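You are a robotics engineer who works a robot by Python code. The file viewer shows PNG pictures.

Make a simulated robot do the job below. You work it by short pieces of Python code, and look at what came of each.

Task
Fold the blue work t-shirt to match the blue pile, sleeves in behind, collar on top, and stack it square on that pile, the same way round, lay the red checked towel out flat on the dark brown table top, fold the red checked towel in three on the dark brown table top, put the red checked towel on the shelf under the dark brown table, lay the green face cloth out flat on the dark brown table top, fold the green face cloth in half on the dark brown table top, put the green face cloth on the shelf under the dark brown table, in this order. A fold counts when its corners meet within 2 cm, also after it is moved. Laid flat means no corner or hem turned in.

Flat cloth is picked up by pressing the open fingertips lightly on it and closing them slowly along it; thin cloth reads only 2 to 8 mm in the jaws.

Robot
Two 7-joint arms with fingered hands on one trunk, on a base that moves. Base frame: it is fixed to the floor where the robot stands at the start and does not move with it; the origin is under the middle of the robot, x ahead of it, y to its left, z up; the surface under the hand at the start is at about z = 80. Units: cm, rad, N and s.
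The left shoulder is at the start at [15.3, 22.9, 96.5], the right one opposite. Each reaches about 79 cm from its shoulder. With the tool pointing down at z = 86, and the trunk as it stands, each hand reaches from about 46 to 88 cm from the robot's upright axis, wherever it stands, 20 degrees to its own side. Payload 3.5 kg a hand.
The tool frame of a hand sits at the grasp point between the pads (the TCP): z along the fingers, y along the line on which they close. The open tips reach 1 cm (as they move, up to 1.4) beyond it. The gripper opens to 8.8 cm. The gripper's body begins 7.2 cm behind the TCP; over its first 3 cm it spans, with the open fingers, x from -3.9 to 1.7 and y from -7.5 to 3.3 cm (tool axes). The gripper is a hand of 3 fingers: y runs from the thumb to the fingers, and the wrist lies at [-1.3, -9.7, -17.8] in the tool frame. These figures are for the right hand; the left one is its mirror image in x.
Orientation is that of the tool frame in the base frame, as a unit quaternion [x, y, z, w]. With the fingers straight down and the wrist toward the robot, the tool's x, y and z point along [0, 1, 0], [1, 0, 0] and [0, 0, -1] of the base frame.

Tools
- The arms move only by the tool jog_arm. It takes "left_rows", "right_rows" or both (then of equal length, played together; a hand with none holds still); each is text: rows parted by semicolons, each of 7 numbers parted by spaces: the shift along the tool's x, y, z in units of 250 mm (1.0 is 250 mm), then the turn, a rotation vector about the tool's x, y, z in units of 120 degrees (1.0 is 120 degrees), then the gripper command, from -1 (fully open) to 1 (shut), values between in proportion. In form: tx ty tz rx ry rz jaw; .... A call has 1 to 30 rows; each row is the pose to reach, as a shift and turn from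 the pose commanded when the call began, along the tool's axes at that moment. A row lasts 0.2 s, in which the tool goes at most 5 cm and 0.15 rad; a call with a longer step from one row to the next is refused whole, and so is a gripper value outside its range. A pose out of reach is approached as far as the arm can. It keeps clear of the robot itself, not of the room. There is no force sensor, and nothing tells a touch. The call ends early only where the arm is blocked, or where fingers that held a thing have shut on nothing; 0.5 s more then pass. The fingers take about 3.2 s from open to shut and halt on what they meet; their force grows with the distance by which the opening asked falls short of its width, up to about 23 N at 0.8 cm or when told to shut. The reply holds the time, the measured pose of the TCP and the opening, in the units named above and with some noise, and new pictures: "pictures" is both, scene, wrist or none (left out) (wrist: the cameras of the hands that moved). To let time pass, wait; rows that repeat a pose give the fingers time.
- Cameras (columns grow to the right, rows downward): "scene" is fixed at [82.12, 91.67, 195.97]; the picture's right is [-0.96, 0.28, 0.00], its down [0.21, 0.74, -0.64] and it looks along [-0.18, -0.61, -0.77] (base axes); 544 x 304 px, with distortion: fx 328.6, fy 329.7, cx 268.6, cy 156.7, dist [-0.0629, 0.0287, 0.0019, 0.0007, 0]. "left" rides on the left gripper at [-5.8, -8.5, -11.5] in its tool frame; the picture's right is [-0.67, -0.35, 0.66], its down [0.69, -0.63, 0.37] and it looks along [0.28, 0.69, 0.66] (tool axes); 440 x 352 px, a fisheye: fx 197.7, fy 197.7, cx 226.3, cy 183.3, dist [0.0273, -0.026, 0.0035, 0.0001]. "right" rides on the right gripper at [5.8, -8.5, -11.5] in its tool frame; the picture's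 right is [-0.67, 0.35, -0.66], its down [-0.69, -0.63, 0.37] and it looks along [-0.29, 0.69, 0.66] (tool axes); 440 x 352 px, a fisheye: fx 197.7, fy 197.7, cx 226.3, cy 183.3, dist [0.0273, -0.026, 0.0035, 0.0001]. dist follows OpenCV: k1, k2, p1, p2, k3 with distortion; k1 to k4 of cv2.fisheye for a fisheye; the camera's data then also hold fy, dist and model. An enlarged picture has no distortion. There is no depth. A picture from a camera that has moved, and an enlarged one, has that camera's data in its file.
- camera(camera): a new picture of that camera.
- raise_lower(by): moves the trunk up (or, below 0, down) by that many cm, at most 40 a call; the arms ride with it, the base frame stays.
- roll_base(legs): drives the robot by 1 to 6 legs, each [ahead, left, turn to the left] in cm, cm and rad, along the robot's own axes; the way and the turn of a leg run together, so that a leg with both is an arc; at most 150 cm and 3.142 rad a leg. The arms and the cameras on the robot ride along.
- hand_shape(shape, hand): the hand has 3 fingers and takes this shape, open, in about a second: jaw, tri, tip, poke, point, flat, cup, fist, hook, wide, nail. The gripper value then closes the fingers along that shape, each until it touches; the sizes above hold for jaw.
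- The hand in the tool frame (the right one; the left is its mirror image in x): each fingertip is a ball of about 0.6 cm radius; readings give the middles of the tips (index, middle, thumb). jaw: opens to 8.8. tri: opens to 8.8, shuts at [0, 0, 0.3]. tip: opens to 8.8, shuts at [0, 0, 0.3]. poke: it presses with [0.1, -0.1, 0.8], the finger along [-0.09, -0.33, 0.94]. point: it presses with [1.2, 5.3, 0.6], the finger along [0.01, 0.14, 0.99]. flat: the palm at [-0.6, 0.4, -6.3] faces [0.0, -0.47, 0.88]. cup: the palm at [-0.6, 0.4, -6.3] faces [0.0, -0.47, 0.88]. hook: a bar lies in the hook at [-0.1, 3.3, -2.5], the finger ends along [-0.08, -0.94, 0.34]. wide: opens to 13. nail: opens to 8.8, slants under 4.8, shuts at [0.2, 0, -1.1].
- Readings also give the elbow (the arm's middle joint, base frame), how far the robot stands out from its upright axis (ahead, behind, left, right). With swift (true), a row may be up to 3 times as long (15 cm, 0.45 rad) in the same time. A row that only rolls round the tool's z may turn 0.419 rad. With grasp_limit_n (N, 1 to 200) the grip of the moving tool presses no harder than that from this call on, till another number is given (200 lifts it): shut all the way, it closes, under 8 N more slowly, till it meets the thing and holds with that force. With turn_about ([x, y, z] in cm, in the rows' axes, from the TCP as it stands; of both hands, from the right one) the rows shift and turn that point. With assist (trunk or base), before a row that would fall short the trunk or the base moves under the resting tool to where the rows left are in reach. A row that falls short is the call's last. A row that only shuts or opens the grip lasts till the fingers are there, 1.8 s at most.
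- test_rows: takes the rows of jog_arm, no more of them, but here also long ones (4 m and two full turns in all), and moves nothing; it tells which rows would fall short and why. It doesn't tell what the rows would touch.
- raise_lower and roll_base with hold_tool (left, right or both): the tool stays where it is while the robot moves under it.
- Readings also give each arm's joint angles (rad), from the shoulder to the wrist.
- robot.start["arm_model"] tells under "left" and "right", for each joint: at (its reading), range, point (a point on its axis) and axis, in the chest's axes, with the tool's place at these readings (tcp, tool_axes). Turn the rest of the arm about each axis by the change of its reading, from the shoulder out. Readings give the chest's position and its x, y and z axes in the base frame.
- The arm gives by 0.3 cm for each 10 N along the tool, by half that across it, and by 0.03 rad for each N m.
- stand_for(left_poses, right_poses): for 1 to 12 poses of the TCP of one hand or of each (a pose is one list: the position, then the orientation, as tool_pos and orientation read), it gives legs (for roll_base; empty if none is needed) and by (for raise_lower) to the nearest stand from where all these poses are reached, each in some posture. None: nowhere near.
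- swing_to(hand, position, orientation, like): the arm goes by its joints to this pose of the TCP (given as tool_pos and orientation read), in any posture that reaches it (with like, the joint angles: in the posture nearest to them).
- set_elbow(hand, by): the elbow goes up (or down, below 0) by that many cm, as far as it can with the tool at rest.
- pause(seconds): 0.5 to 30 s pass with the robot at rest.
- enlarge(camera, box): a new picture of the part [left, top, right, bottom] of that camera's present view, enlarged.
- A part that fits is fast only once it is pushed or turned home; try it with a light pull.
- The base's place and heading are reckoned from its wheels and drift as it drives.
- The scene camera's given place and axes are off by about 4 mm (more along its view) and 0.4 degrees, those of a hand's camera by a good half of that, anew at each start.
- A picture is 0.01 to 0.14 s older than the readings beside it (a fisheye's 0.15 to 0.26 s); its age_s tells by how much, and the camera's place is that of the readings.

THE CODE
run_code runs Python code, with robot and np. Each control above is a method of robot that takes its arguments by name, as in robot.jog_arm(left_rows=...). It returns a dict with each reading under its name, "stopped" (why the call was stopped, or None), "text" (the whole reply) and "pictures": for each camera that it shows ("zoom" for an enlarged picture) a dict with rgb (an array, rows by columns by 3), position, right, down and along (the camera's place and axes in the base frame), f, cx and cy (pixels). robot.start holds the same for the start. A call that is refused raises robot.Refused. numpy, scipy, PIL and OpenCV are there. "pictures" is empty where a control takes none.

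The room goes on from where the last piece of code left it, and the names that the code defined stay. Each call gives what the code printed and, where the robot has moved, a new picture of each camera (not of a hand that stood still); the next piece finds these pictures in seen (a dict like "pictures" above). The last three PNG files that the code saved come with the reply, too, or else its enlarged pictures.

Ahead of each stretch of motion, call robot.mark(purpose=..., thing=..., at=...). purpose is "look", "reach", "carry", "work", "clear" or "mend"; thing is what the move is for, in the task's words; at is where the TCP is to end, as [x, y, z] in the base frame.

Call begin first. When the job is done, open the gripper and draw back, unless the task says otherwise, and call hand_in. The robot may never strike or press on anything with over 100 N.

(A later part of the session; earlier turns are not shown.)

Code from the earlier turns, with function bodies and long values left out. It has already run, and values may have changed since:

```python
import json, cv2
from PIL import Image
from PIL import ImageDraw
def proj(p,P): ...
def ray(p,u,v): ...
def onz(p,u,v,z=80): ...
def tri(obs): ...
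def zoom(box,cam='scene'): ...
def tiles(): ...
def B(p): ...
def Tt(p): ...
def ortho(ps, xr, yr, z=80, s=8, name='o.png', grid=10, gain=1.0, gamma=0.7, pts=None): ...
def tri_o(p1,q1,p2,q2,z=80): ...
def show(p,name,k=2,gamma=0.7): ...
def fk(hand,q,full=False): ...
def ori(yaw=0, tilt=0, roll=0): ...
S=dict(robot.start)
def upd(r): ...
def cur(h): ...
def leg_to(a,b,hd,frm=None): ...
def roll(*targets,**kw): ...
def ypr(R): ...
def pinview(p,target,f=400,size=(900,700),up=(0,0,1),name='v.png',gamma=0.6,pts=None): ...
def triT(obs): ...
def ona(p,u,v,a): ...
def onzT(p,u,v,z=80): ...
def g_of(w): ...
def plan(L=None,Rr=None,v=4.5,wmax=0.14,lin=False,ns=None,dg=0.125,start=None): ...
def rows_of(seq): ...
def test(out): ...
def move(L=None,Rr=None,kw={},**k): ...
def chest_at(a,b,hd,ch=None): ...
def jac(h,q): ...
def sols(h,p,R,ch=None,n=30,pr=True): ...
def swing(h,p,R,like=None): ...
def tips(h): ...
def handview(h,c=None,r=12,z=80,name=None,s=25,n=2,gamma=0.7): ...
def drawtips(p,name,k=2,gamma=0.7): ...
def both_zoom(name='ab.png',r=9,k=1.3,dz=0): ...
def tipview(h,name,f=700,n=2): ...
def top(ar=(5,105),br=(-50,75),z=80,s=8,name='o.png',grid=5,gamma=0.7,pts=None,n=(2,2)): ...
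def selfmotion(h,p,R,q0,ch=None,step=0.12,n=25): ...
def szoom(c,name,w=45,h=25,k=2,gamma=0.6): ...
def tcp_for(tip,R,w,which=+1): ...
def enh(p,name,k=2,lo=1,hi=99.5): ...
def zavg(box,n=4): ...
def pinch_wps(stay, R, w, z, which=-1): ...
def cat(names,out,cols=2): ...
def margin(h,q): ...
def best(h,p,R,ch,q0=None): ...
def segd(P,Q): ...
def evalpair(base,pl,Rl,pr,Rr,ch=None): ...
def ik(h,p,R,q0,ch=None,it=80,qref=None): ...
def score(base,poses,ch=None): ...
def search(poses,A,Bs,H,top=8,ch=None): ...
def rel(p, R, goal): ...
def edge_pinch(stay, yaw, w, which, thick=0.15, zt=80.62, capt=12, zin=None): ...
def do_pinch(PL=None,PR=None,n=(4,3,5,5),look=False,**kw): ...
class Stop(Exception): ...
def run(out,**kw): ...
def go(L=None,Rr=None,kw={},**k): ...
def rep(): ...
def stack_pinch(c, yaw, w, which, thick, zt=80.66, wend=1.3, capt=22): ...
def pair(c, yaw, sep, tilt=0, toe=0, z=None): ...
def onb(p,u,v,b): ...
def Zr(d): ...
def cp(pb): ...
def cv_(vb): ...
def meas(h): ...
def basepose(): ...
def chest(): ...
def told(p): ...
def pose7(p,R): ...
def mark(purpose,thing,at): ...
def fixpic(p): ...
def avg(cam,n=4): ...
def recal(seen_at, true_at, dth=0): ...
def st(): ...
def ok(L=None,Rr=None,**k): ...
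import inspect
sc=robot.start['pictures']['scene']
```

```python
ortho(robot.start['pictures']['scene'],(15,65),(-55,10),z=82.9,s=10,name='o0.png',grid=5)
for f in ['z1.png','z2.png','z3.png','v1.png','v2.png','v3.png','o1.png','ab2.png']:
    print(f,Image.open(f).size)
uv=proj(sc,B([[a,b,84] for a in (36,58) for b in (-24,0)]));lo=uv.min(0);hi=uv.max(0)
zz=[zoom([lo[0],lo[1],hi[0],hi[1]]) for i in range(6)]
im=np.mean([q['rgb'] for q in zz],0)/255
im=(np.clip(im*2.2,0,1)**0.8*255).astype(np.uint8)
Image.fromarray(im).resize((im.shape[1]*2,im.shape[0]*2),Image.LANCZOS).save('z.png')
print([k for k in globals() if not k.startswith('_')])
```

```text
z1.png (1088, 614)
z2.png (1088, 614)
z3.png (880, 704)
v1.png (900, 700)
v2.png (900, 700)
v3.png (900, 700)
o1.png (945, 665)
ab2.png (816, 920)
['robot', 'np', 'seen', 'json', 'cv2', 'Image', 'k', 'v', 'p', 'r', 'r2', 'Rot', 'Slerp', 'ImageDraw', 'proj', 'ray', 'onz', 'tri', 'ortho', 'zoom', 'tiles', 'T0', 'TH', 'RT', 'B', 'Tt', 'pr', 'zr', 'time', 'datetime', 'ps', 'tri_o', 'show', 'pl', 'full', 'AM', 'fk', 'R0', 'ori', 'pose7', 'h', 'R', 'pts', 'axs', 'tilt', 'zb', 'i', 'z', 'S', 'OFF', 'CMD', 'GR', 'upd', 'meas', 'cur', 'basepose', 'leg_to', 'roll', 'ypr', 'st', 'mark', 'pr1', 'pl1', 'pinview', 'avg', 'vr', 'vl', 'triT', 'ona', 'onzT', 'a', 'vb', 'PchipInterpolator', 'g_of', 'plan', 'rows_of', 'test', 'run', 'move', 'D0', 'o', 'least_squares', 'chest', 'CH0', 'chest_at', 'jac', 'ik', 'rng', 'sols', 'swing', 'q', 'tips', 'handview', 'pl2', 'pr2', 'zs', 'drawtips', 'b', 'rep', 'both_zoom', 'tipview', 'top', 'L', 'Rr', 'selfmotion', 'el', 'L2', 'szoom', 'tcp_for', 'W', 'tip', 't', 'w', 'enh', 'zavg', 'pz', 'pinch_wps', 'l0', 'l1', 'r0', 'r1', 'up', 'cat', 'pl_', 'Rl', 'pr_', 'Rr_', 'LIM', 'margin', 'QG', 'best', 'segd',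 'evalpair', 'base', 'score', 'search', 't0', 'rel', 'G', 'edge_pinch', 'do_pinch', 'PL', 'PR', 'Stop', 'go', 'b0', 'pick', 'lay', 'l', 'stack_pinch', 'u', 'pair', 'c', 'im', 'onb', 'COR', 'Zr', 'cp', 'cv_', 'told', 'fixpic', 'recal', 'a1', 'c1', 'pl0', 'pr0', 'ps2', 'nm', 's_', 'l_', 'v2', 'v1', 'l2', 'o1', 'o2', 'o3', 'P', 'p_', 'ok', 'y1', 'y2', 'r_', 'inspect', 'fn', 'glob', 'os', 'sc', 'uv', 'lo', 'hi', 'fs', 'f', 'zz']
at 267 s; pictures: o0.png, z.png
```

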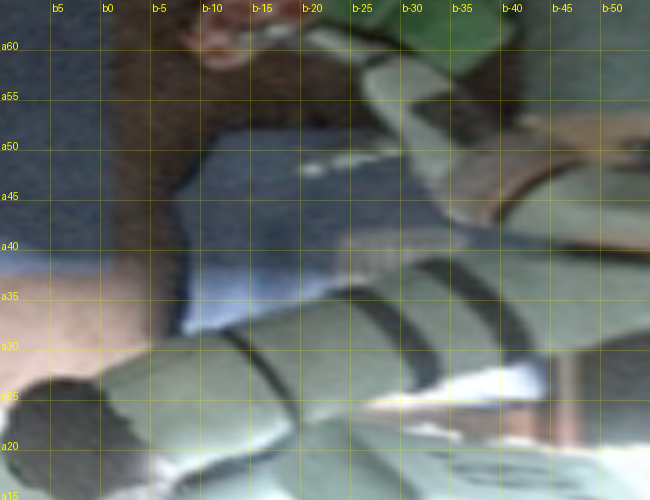

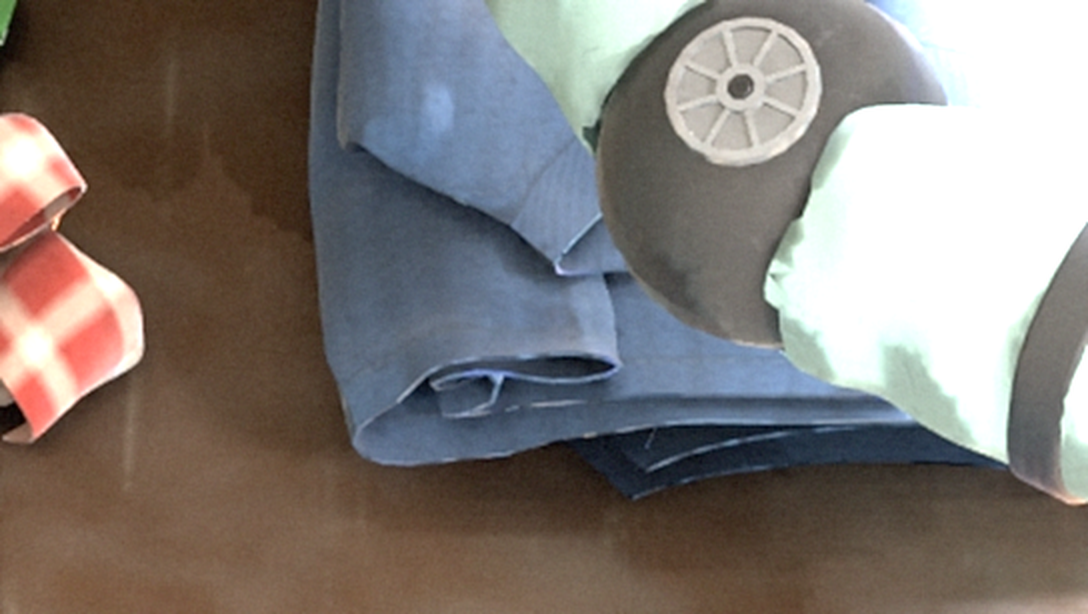

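View /workdir/runs/start0/z1.png

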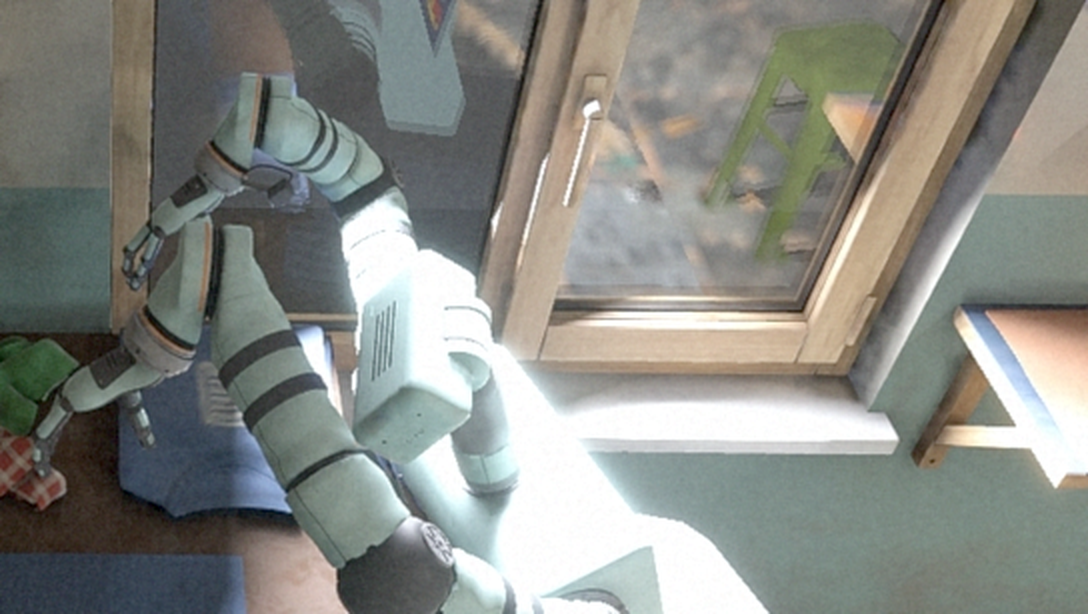

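View /workdir/runs/start0/z2.png

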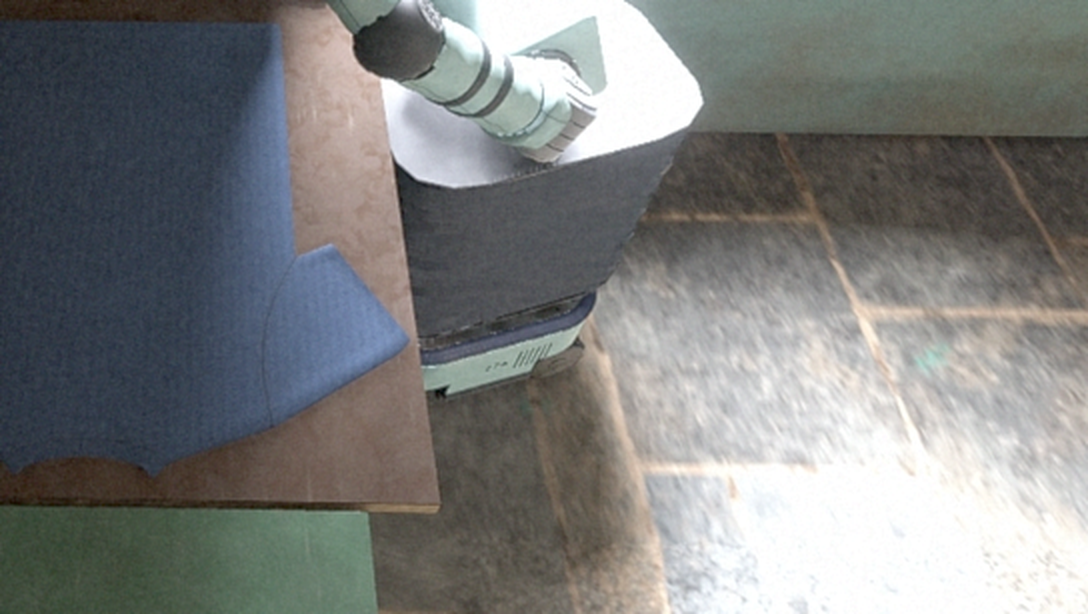

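```python
pl=avg('left',3);pr=avg('right',3)
for p,n in((pl,'hl.png'),(pr,'hr.png')):
    im=((p['rgb']/255.)**0.7*255).astype(np.uint8)
    Image.fromarray(im).resize((880,704),Image.LANCZOS).save(n)
cat(['hl.png','hr.png'],'c.png')
print(Tt(pl['position']),Tt(pr['position']))
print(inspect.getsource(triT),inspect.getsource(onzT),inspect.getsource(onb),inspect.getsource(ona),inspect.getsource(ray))
```

```text
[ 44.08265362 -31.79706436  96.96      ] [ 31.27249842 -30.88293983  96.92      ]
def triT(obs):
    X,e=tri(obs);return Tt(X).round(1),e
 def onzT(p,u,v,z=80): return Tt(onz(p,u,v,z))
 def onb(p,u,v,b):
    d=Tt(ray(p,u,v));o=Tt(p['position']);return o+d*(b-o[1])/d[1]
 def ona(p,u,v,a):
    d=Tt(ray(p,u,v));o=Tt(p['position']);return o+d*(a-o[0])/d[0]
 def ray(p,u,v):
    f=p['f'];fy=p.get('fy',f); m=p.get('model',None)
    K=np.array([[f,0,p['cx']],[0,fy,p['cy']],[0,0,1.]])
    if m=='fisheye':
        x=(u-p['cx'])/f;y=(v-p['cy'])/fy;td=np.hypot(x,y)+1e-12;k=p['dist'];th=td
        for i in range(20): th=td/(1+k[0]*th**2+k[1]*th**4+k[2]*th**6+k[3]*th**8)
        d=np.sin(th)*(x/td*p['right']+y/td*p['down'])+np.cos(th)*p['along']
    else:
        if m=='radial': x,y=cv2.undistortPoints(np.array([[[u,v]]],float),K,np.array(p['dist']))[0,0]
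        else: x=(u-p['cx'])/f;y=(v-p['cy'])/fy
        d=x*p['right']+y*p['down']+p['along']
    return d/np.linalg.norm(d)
at 267 s; pictures: c.png
```

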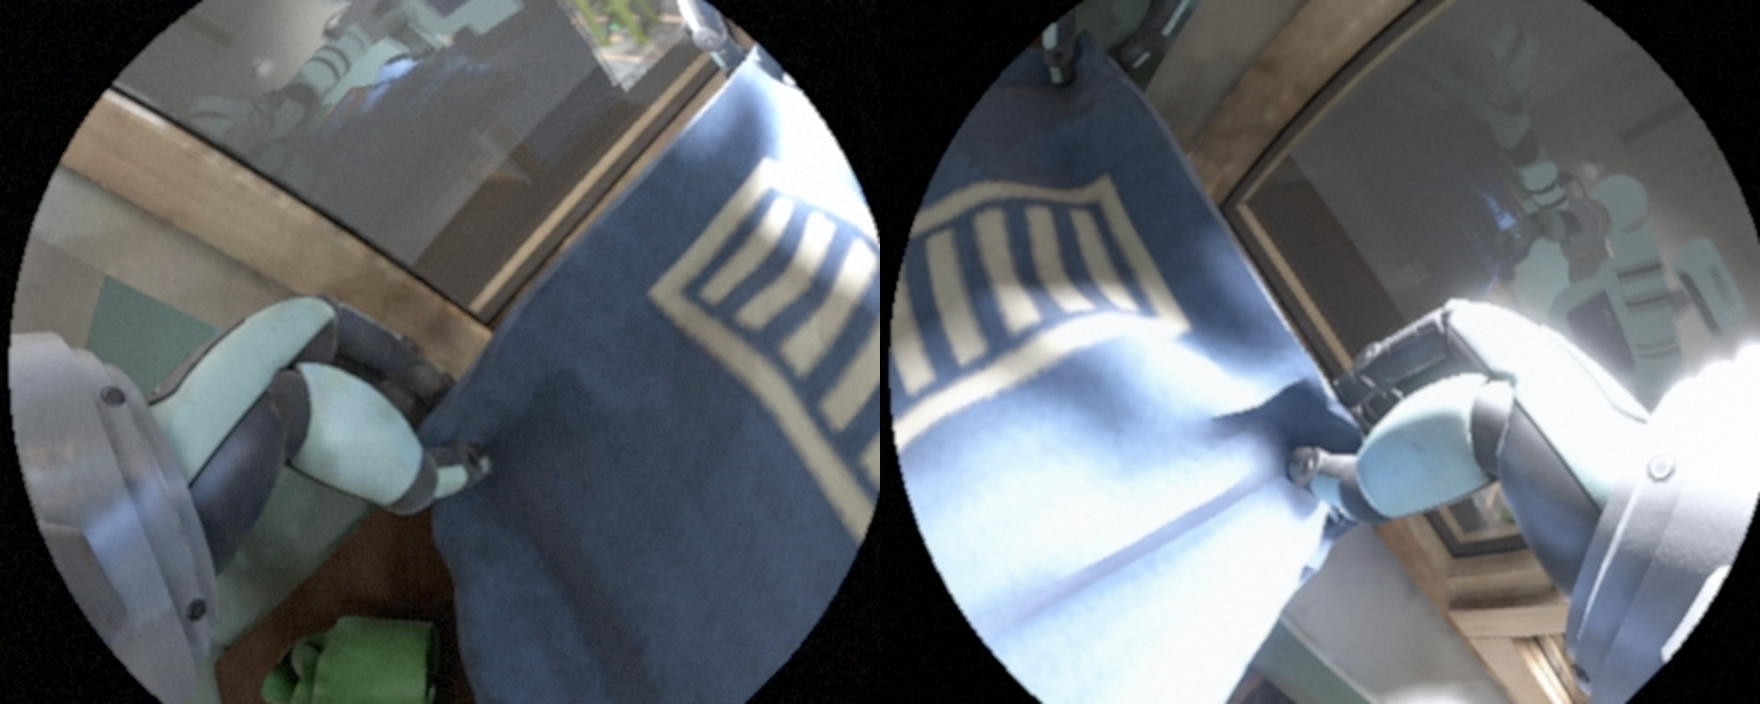

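```python
print('pane corner',triT([(pl,472/2,313/2),(pr,(1238-880)/2,207/2)]))
for (u,v) in [(105,277),(62,160),(250,315),(35,243)]:
    print((u,v),[onb(pl,u/2,v/2,b).round(1) for b in(-48,-50,-58)], ona(pl,u/2,v/2,54).round(1))
for (u,v) in [(1240,0),(1185,70),(1148,120),(1185,150),(1230,70),(1300,0)]:
    print((u,v),[onb(pr,(u-880)/2,v/2,b).round(1) for b in(-48,-50,-58)], ona(pr,(u-880)/2,v/2,54).round(1))
# vertical planes as azimuth lines from both cameras
for p,n in((pl,'hl.png'),(pr,'hr.png')):
    A=np.linspace(70,30,800);Z=np.linspace(110,78,640);Ag,Zg=np.meshgrid(A,Z)
    uv=proj(p,B(np.stack([Ag,np.full_like(Ag,-50),Zg],-1))).astype(np.float32)
    im=cv2.remap(p['rgb'],uv[...,0],uv[...,1],cv2.INTER_CUBIC);im=((im/255.)**0.6*255).astype(np.uint8)
    I=Image.fromarray(im);D=ImageDraw.Draw(I,'RGBA')
    for a in range(30,70,2): D.line([((70-a)*20,0),((70-a)*20,640)],fill=(255,255,0,50));D.text(((70-a)*20+2,2),str(a),fill=(255,255,0,255))
    I.save(n)
cat(['hl.png','hr.png'],'c.png')
```

```text
pane corner (array([ 49.1, -64.8,  68.6]), [0.53, 0.53])
(105, 277) [array([ 53.8, -48. , 100. ]), array([ 55. , -50. , 100.3]), array([ 59.8, -58. , 101.8])] [ 54.  -48.3 100. ]
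(62, 160) [array([ 50.2, -48. , 104.1]), array([ 50.9, -50. , 105. ]), array([ 53.9, -58. , 108.5])] [ 54.  -58.2 108.6]
(250, 315) [array([ 52.3, -48. ,  93.1]), array([ 53.3, -50. ,  92.6]), array([ 57.3, -58. ,  90.7])] [ 54.  -51.4  92.2]
(35, 243) [array([ 54. , -48. , 104.1]), array([ 55.2, -50. , 104.9]), array([ 60.1, -58. , 108.4])] [ 54.  -48.1 104.1]
(1240, 0) [array([ 49.9, -48. ,  91. ]), array([ 52.1, -50. ,  90.3]), array([ 60.8, -58. ,  87.5])] [ 54.  -51.7  89.7]
(1185, 70) [array([ 50.4, -48. ,  85. ]), array([ 52.6, -50. ,  83.6]), array([ 61.5, -58. ,  78. ])] [ 54.  -51.2  82.7]
(1148, 120) [array([ 51.2, -48. ,  79.8]), array([ 53.5, -50. ,  77.8]), array([ 62.8, -58. ,  69.9])] [ 54.  -50.4  77.4]
(1185, 150) [array([ 46.3, -48. ,  81.2]), array([ 48.1, -50. ,  79.4]), array([ 55.1, -58. ,  72.1])] [ 54.  -56.7  73.3]
(1230, 70) [array([ 47. , -48. ,  87.5]), array([ 48.8, -50. ,  86.4]), array([ 56.1, -58. ,  82. ])] [ 54.  -55.7  83.2]
(1300, 0) [array([ 46.2, -48. ,  93.3]), array([ 48. , -50. ,  92.9]), array([ 55. , -58. ,  91.2])] [ 54.  -56.9  91.4]
at 267 s; pictures: c.png
```

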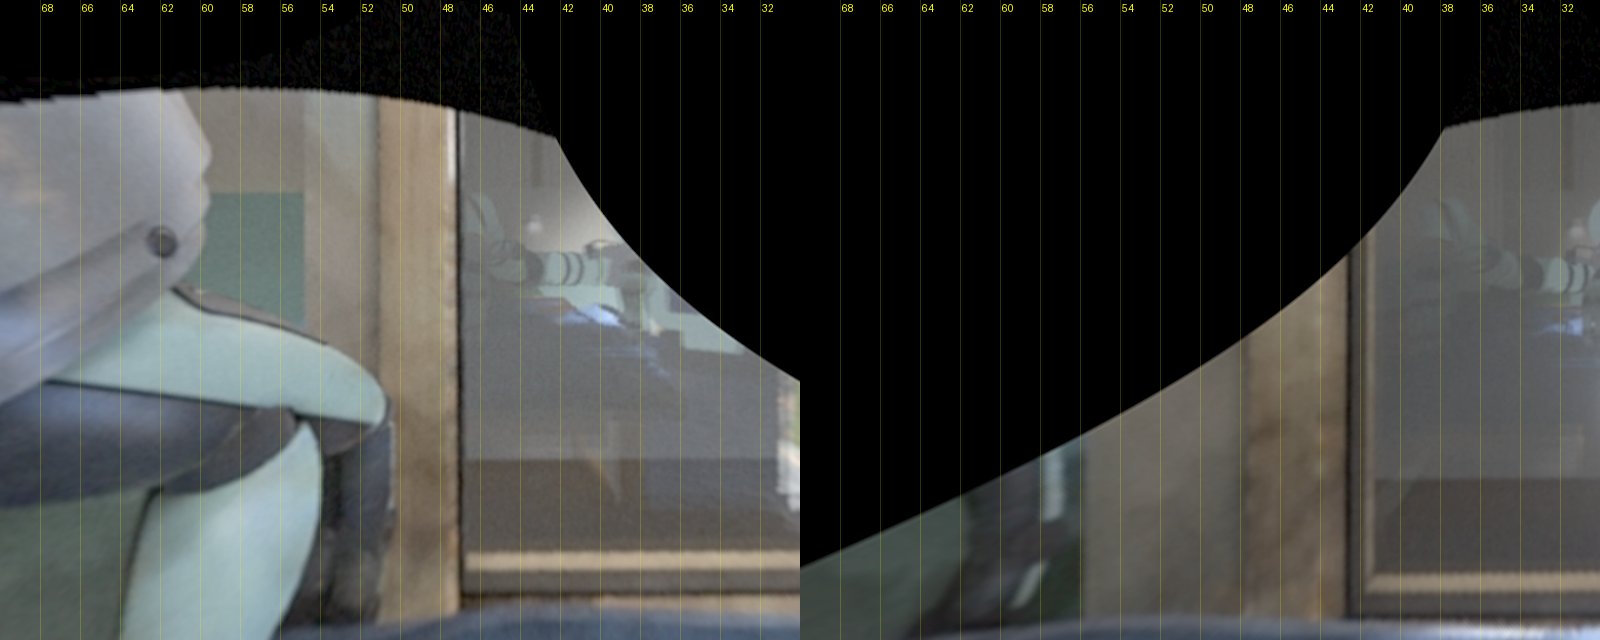

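```python
mark('work','blue work t-shirt',(38.5,-46.3,85.5))
go([((49.3,-43.5,85.8),ori(-93,12),None),((49.1,-46.3,85.5),ori(-92,22),None)],[((28.2,-43.5,85.8),ori(-74,12),None),((28.2,-46.3,85.5),ori(-74,22),None)],v=1.4)
rep()
ps=top((15,65),(-55,10),z=84,s=14,name='t.png',n=(1,2))
tipview('left','tl.png');tipview('right','tr.png');cat(['tl.png','tr.png'],'c.png')
```

```text
4 rows; err {'left': array([0.01, 0.02, 0.01]), 'right': array([-0.04,  0.  , -0.08])} w {'left': 1.09, 'right': 0.88}
   left [ 49.11 -46.28  85.51] cmd z 85.50 ytr [-91.8  22.    0.1] tipz [85.69 85.63 85.15] [[-0.52, 1.14, 0.27], [0.93, 1.2, 0.36], [-0.02, -0.75, 0.08]] w 1.09
   right [ 28.16 -46.3   85.42] cmd z 85.50 ytr [-73.9  21.9   0.3] tipz [85.46 85.47 85.01] [[0.52, 1.03, 0.37], [-0.88, 0.94, 0.32], [0.15, -0.72, 0.15]] w 0.88
at 269 s; pictures: scene, right, left, t.png, c.png
```

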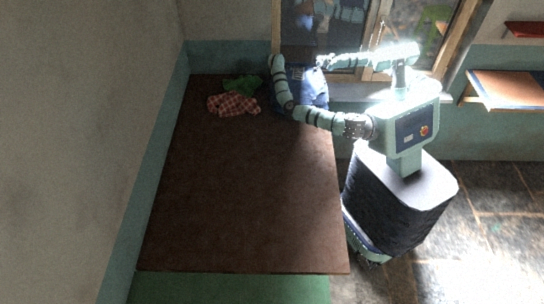

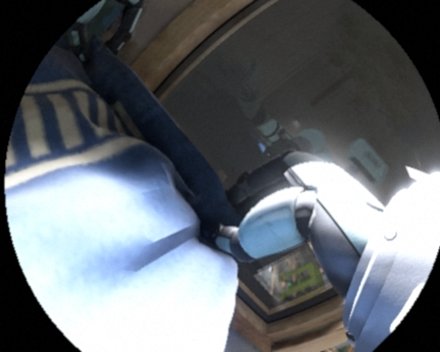

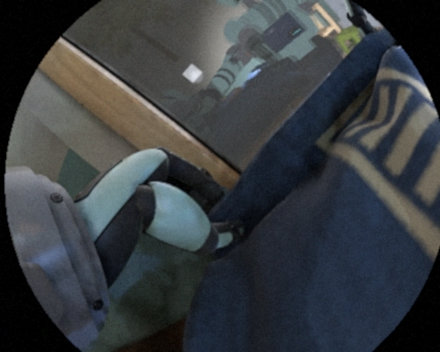

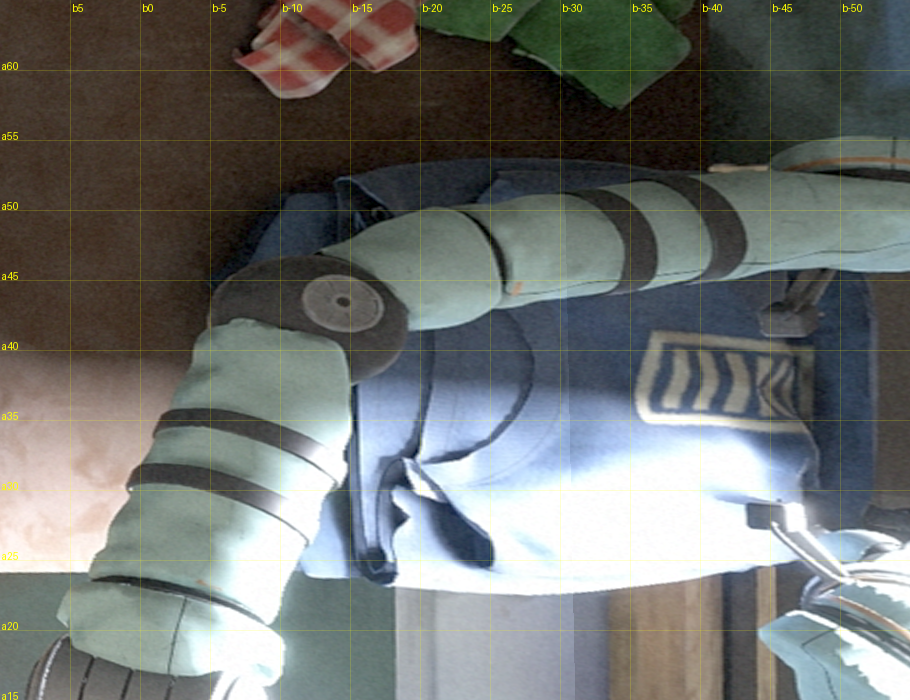

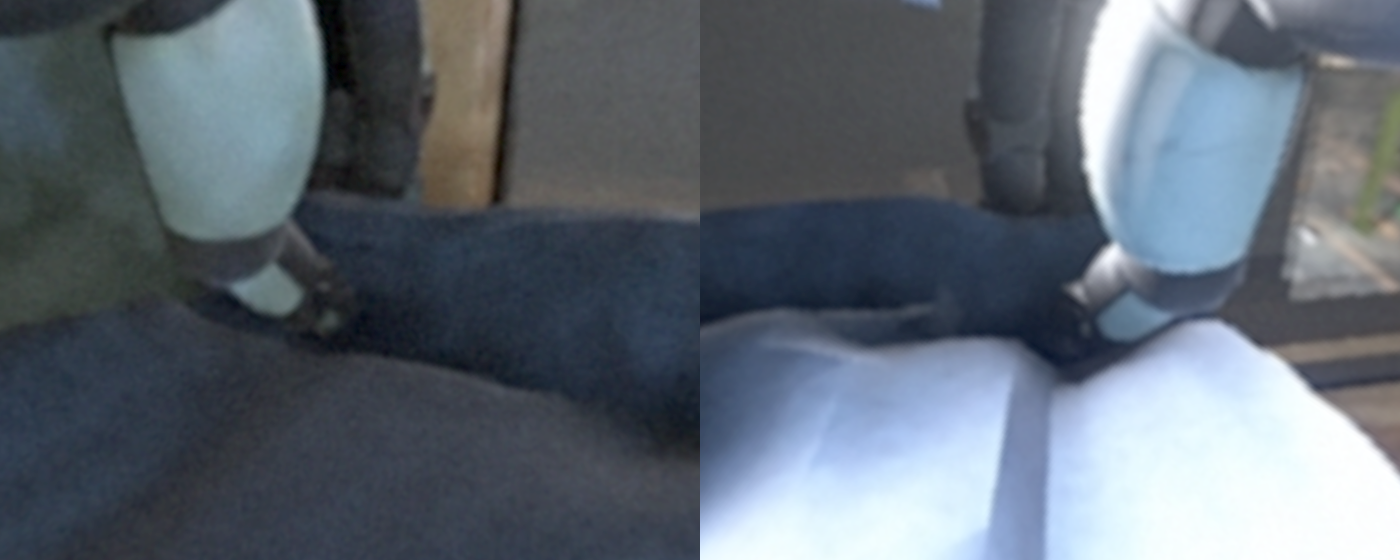

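```python
for base in [(-11.7,12.9,-60),(-11.7,22,-60),(-16,20,-50)]:
    for b in (-23,-10):
        evalpair(base,np.array([49,b,84.5]),ori(-100),np.array([28,b,84.5]),ori(-65))
print(S['left_joint angles'],S['right_joint angles'])
```

```text
(-11.7, 12.9, -60) L e0.0 m0.61 [ 1.5  1.6 -0.9  1.7  2.3 -1.2  0. ] [46. 14. 99.] | R e0.0 m0.51 [ 2.5  0.3 -1.6  1.5  2.  -1.8  2.4] [ -1. -29. 108.] d21
(-11.7, 12.9, -60) L e0.0 m0.40 [ 2.   2.1 -1.6  1.9  2.5 -1.1 -0.3] [ 41.  26. 103.] | R e0.0 m0.25 [ 2.7  0.  -1.6  1.4  2.2 -1.8  2.6] [  2. -19. 111.] d18
(-11.7, 22, -60) L e0.0 m0.78 [ 1.6  1.3 -0.8  1.3  2.1 -1.4  0.1] [46. 13. 95.] | R e0.0 m0.68 [ 2.3  0.4 -1.5  1.4  1.8 -1.8  2.2] [ -4. -25. 104.] d21
(-11.7, 22, -60) L e0.0 m0.51 [ 1.6  1.8 -1.1  1.8  2.4 -1.1 -0.1] [ 45.  27. 102.] | R e0.0 m0.43 [ 2.5  0.2 -1.6  1.5  2.  -1.8  2.5] [ -0. -17. 109.] d21
(-16, 20, -50) L e0.0 m0.81 [ 1.7  0.9 -0.8  1.   2.1 -1.6 -0. ] [40. 11. 94.] | R e0.0 m0.67 [ 2.3  0.5 -1.5  1.5  1.9 -1.8  2.3] [ -3. -27. 105.] d21
(-16, 20, -50) L e0.0 m0.63 [ 1.4  1.4 -0.7  1.5  2.2 -1.5  0. ] [42. 25. 95.] | R e0.0 m0.43 [ 2.5  0.3 -1.6  1.5  2.1 -1.8  2.6] [  1. -19. 110.] d21
[1.562, 0.916, -0.559, 1.047, 1.669, -1.061, -0.003] [1.998, 0.414, -1.215, 1.328, 1.192, -1.99, 2.168]
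at 269 s; pictures: none, as the robot has not moved
```

```python
mark('clear','blue work t-shirt',(38.5,-45,91))
go([((49.0,-47.6,85.7),ori(-92,18),3.6),((49.0,-47.6,88),ori(-92,12),5.5),((49,-45.5,91.5),ori(-94,6),5.5)],
   [((28.6,-47.6,85.7),ori(-74,18),3.6),((28.6,-47.6,88),ori(-74,12),5.5),((28.6,-45.5,91.5),ori(-72,6),5.5)],ns=[5,3,2],lin=True)
rep()
ps=top((15,65),(-55,10),z=84,s=14,name='t.png',n=(1,2))
tipview('left','tl.png',f=450);tipview('right','tr.png',f=450);cat(['tl.png','tr.png'],'c.png')
```

```text
10 rows; err {'left': array([ 0.  ,  0.02, -0.09]), 'right': array([-0.02, -0.07, -0.14])} w {'left': 5.41, 'right': 5.58}
   left [ 49.   -45.48  91.41] cmd z 91.50 ytr [-94.2   6.   -0.2] tipz [91.42 91.44 90.75] [[-0.53, 3.3, 0.34], [0.96, 3.32, 0.31], [0.0, -3.34, 0.32]] w 5.41
   right [ 28.58 -45.57  91.36] cmd z 91.50 ytr [-71.9   6.2  -0.2] tipz [91.32 91.39 90.63] [[0.44, 3.3, 0.4], [-0.83, 3.34, 0.33], [-0.03, -3.43, 0.36]] w 5.58
at 272 s; pictures: scene, right, left, t.png, c.png
```

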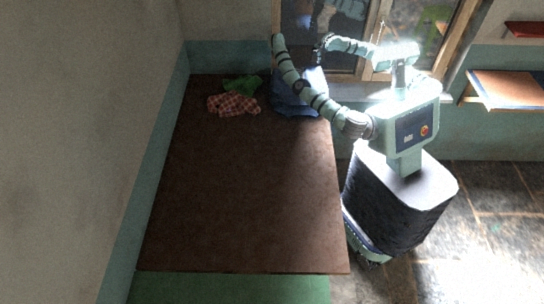

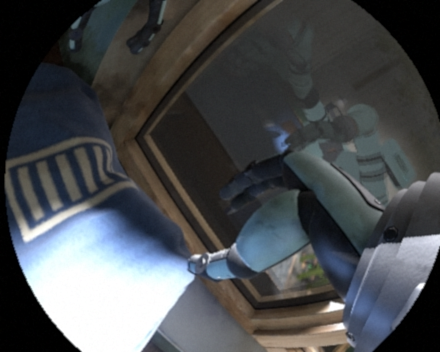

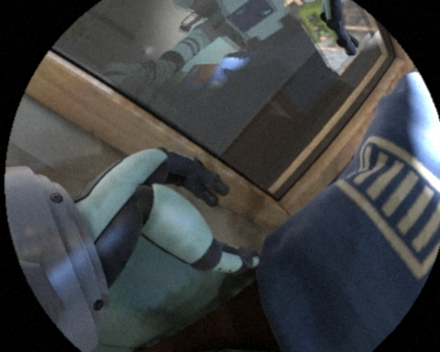

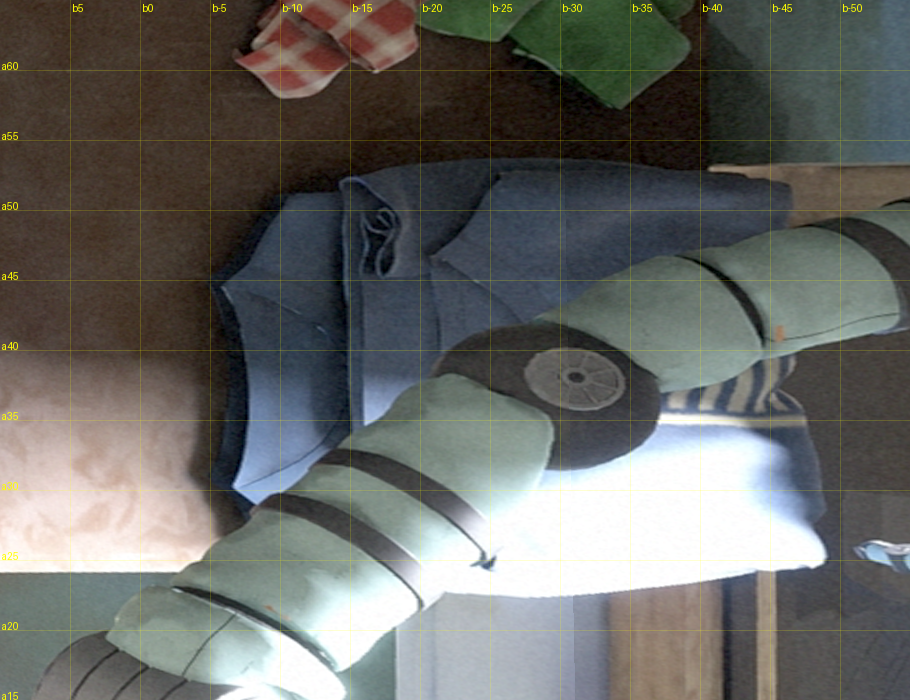

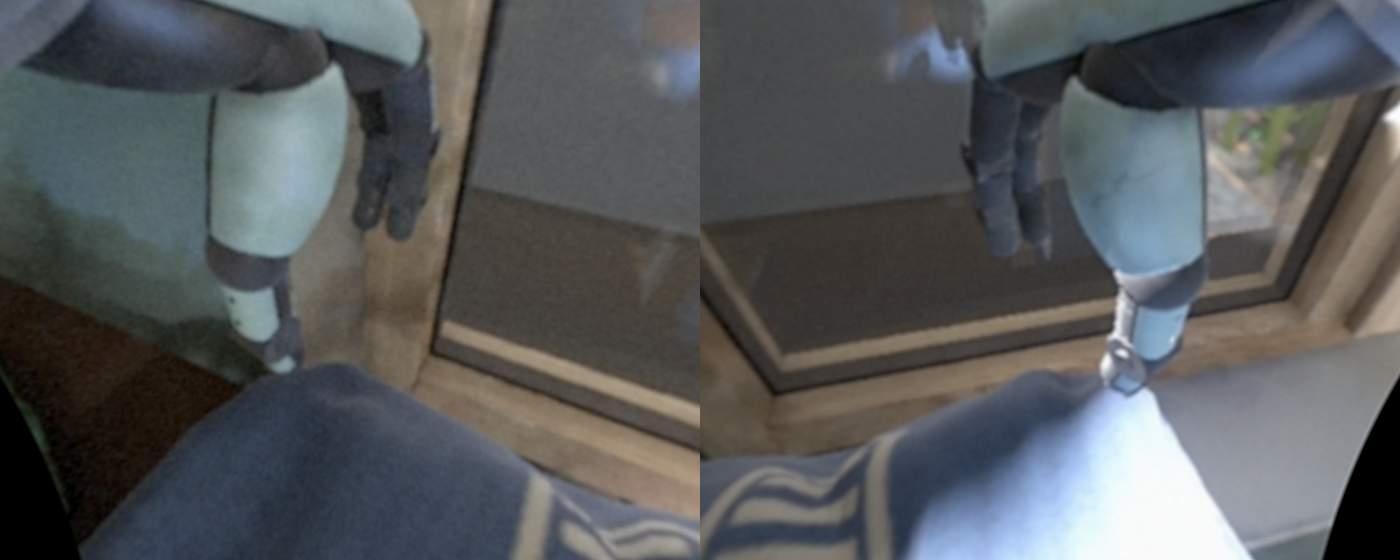

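```python
mark('reach','blue work t-shirt',(38.5,-23,85))
roll((-14,25,-57))
go([((49.5,-21,91),ori(-100,0),5.5)],[((28.3,-21,91),ori(-68,0),5.5)],v=4)
rep()
ps=top((15,65),(-55,10),z=84,s=14,name='t.png',n=(1,2))
pl=handview('left',(48,-22),r=12,z=84.2,name='hl.png',s=30,n=4);pr=handview('right',(29,-22),r=12,z=84.2,name='hr.png',s=30,n=4,gamma=1.3);cat(['hl.png','hr.png'],'c.png')
```

```text
roll [[-11.53, 4.36, 0.0521]] stopped None base [-14.1  25.5 -56.7]
3 rows; err {'left': array([-0.  ,  0.16,  0.09]), 'right': array([-0.02,  0.1 ,  0.08])} w {'left': 5.41, 'right': 5.58}
   left [ 49.5  -20.84  91.09] cmd z 91.00 ytr [-100.    -0.1   -0. ] tipz [90.74 90.77 90.78] [[-0.53, 3.3, 0.34], [0.96, 3.32, 0.31], [0.0, -3.34, 0.32]] w 5.41
   right [ 28.28 -20.9   91.08] cmd z 91.00 ytr [-67.9   0.1  -0.4] tipz [90.68 90.76 90.71] [[0.44, 3.3, 0.4], [-0.83, 3.34, 0.33], [-0.03, -3.43, 0.36]] w 5.58
at 276 s; pictures: scene, right, left, t.png, c.png
```

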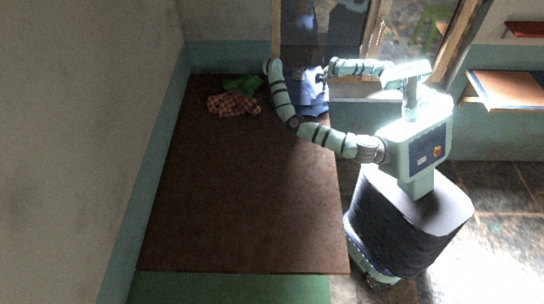

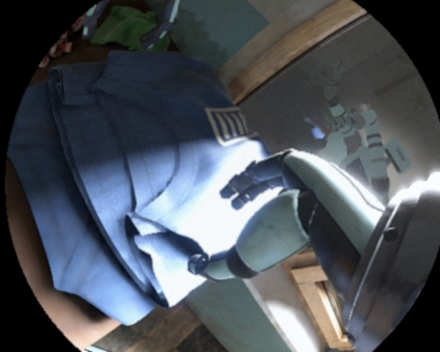

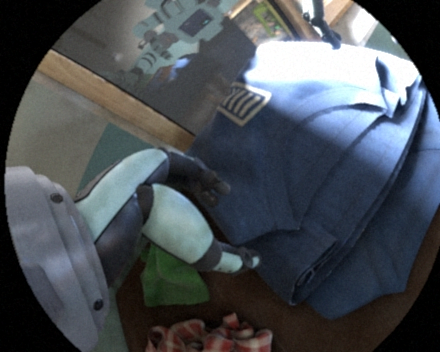

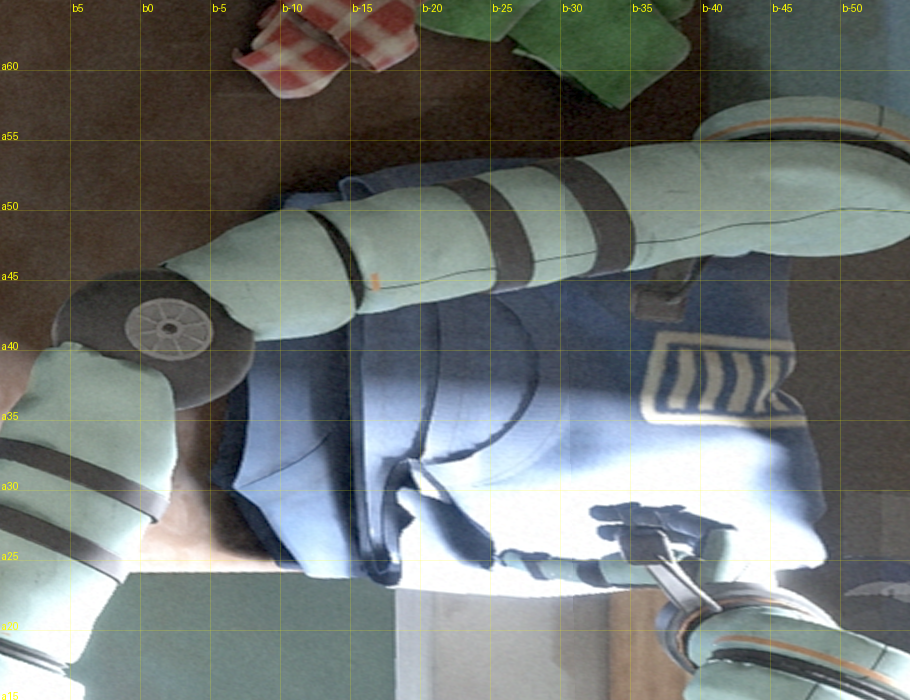

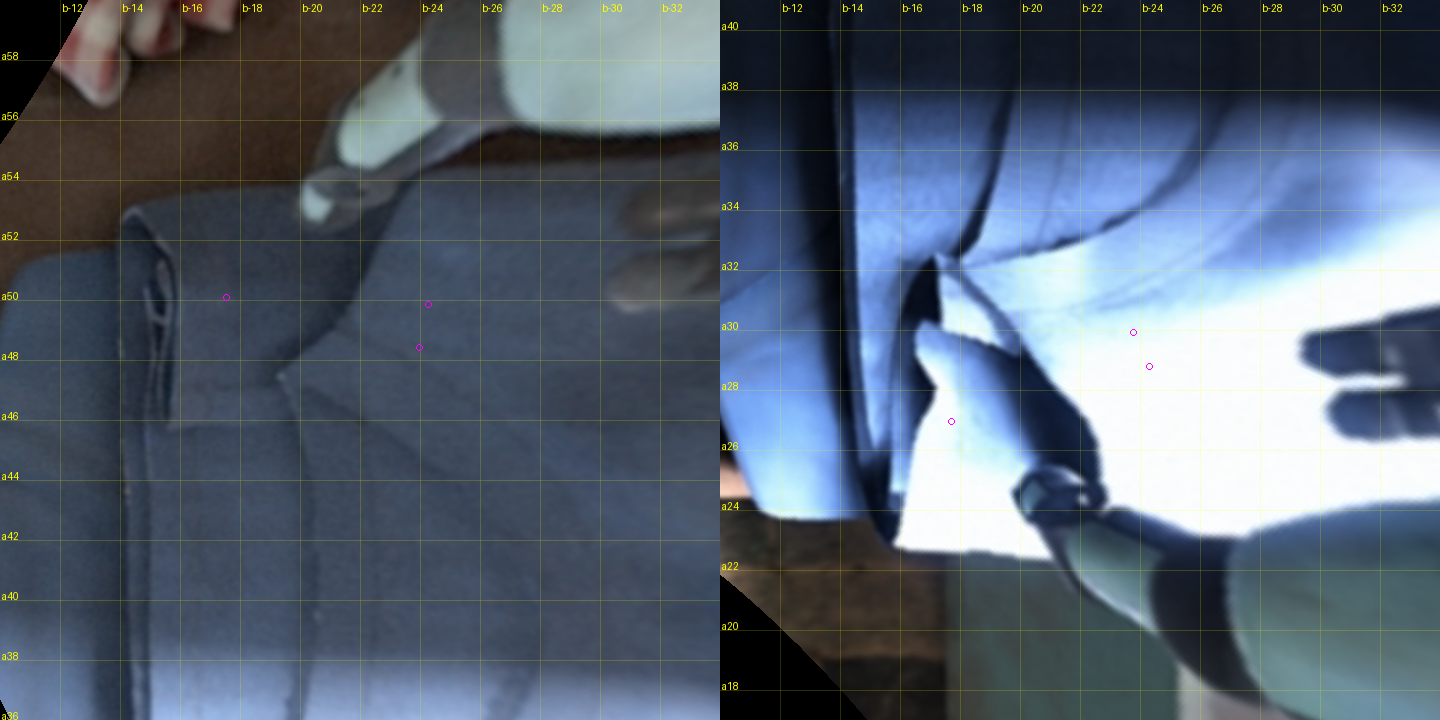

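```python
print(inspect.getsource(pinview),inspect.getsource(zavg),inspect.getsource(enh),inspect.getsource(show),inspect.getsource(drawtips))
def look(p,c,name,f=900,W=800,H=640,gamma=0.7,gain=1):
    # virtual pinhole view of picture p, aimed at table point c, upright
    o=p['position'];d=B(c)-o;d/=np.linalg.norm(d);r=np.cross(d,[0,0,1.]);r/=np.linalg.norm(r);dn=np.cross(d,r)
    u,v=np.meshgrid(np.arange(W),np.arange(H));P=o+d+((u-W/2)/f)[...,None]*r+((v-H/2)/f)[...,None]*dn
    uv=proj(p,P).astype(np.float32);im=cv2.remap(p['rgb'],uv[...,0],uv[...,1],cv2.INTER_CUBIC)
    Image.fromarray((np.clip(im/255.*gain,0,1)**gamma*255).astype(np.uint8)).save(name)
    return dict(position=o,along=d,right=r,down=dn,f=f,cx=W/2,cy=H/2,rgb=im)
vl1=look(pl,(49,-19,84),'a1.png',f=900,gain=1.5);vr1=look(pr,(49,-19,84),'a2.png',f=1300,gain=1.5);cat(['a1.png','a2.png'],'c1.png')
vl2=look(pl,(28,-19,84),'a1.png',f=1100,gamma=1.2);vr2=look(pr,(28,-19,84),'a2.png',f=900,gamma=1.2);cat(['a1.png','a2.png'],'c2.png')
```

```text
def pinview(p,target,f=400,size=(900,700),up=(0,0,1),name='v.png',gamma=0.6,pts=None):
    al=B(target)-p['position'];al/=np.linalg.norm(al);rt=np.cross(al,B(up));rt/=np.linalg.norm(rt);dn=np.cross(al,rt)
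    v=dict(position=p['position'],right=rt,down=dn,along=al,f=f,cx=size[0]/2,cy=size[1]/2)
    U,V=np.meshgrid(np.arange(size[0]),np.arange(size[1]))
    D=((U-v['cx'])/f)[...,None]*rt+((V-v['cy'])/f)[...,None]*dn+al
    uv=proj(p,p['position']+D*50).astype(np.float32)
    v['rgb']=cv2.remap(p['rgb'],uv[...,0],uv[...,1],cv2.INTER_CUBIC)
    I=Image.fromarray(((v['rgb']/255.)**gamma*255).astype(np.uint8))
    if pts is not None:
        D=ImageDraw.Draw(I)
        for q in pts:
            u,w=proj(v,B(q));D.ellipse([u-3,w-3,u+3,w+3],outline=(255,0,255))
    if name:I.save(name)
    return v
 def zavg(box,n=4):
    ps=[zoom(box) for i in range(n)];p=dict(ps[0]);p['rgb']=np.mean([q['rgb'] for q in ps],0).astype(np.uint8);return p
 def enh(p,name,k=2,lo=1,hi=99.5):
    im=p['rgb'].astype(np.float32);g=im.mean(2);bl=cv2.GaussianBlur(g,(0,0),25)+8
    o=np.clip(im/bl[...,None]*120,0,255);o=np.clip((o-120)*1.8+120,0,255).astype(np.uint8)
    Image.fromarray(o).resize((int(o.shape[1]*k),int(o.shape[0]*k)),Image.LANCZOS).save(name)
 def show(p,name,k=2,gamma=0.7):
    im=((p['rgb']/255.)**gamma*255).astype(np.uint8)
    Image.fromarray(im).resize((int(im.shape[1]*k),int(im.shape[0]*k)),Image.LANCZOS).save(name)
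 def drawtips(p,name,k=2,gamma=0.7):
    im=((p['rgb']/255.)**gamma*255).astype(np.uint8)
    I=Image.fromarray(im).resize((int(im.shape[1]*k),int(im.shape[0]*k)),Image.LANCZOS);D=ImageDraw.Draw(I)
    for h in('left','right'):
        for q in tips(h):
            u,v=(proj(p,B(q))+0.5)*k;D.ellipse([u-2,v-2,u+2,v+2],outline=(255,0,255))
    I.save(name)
at 276 s; pictures: c1.png, c2.png
```

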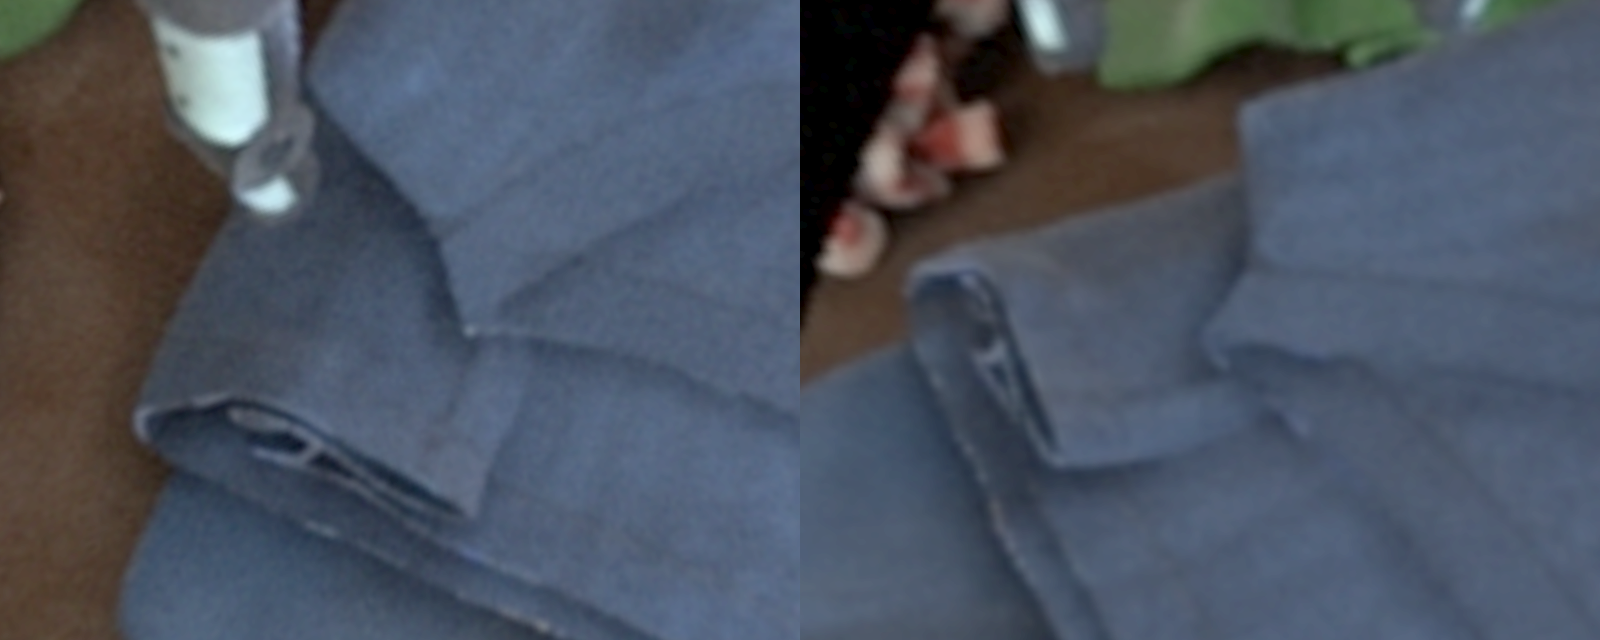

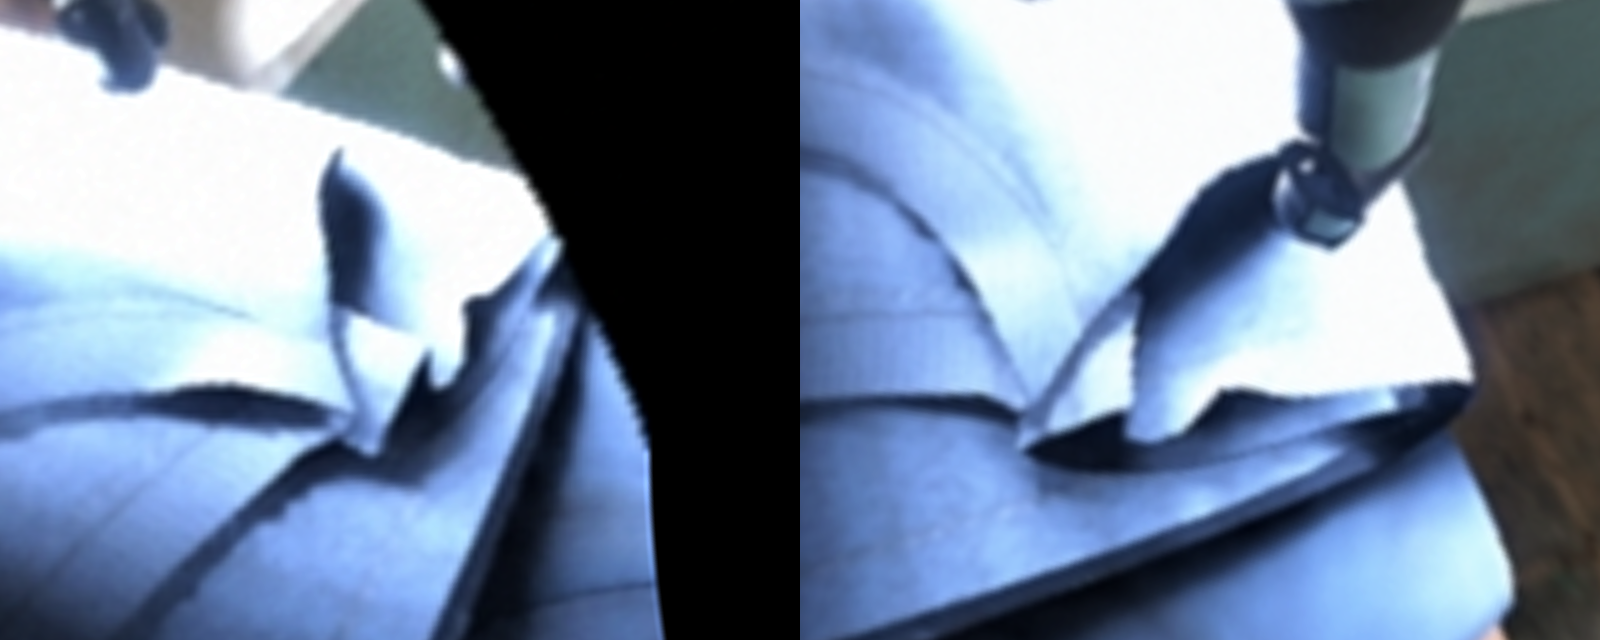

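```python
def T2(v1,a,v2,b,nm): print(nm,triT([(v1,*a),(v2,b[0]-800,b[1])]))
T2(vl1,(470,332),vr1,(1220,365),'far collar tip')
T2(vl1,(440,235),vr1,(1250,268),'far collar seam')
T2(vl1,(310,80),vr1,(1243,110),'far shoulder')
T2(vl1,(470,515),vr1,(1055,462),'far flap corner')
T2(vl1,(137,420),vr1,(912,275),'far hem fold')
T2(vl1,(235,400),vr1,(985,275),'far hem flap top')
T2(vl2,(350,418),vr2,(1030,412),'near collar tip')
T2(vl2,(375,455),vr2,(1020,448),'near flap corner')
T2(vl2,(440,388),vr2,(1135,440),'near flap corner2')
T2(vl2,(338,148),vr2,(1295,138),'near shoulder')
T2(vl2,(335,305),vr2,(1140,285),'near seam')
T2(vl2,(560,240),vr2,(1474,385),'near hem fold')
ps=[zavg(bx,3) for bx in [[*np.floor(proj(sc,B([[44,-32,84]]))[0]-[2,2]),*np.ceil(proj(sc,B([[18,-3,84]]))[0]+[2,2])]]]
print(ps[0]['rgb'].shape)
ortho(ps,(18,42),(-32,-4),z=84,s=30,name='t.png',grid=2,gamma=1.3)
ortho(pr,(18,58),(-32,0),z=82.9,s=18,name='a1.png',grid=2,gamma=0.8);ortho(pl,(18,58),(-32,0),z=82.9,s=18,name='a2.png',grid=2,gamma=0.8);cat(['a1.png','a2.png'],'c.png')
```

```text
far collar tip (array([ 47.4, -19. ,  84.3]), [0.28, 0.28])
far collar seam (array([ 48.8, -20.3,  85.4]), [0.31, 0.31])
far shoulder (array([ 52.9, -22.1,  86.4]), [0.35, 0.35])
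far flap corner (array([ 45.7, -15.1,  84.9]), [0.37, 0.37])
far hem fold (array([ 53.1, -14.1,  83.9]), [0.27, 0.27])
far hem flap top (array([ 51. , -15.2,  85.1]), [0.2, 0.2])
near collar tip (array([ 32.1, -18. ,  84.9]), [0.37, 0.37])
near flap corner (array([ 32.5, -17.3,  84.6]), [0.27, 0.27])
near flap corner2 (array([ 30.2, -16.8,  84.5]), [0.28, 0.28])
near shoulder (array([ 24.9, -21.9,  86. ]), [0.17, 0.17])
near seam (array([ 29.1, -20. ,  85. ]), [0.19, 0.19])
near hem fold (array([ 22.1, -16.4,  82.7]), [0.3, 0.3])
(307, 544, 3)
at 276 s; pictures: t.png, c.png
```

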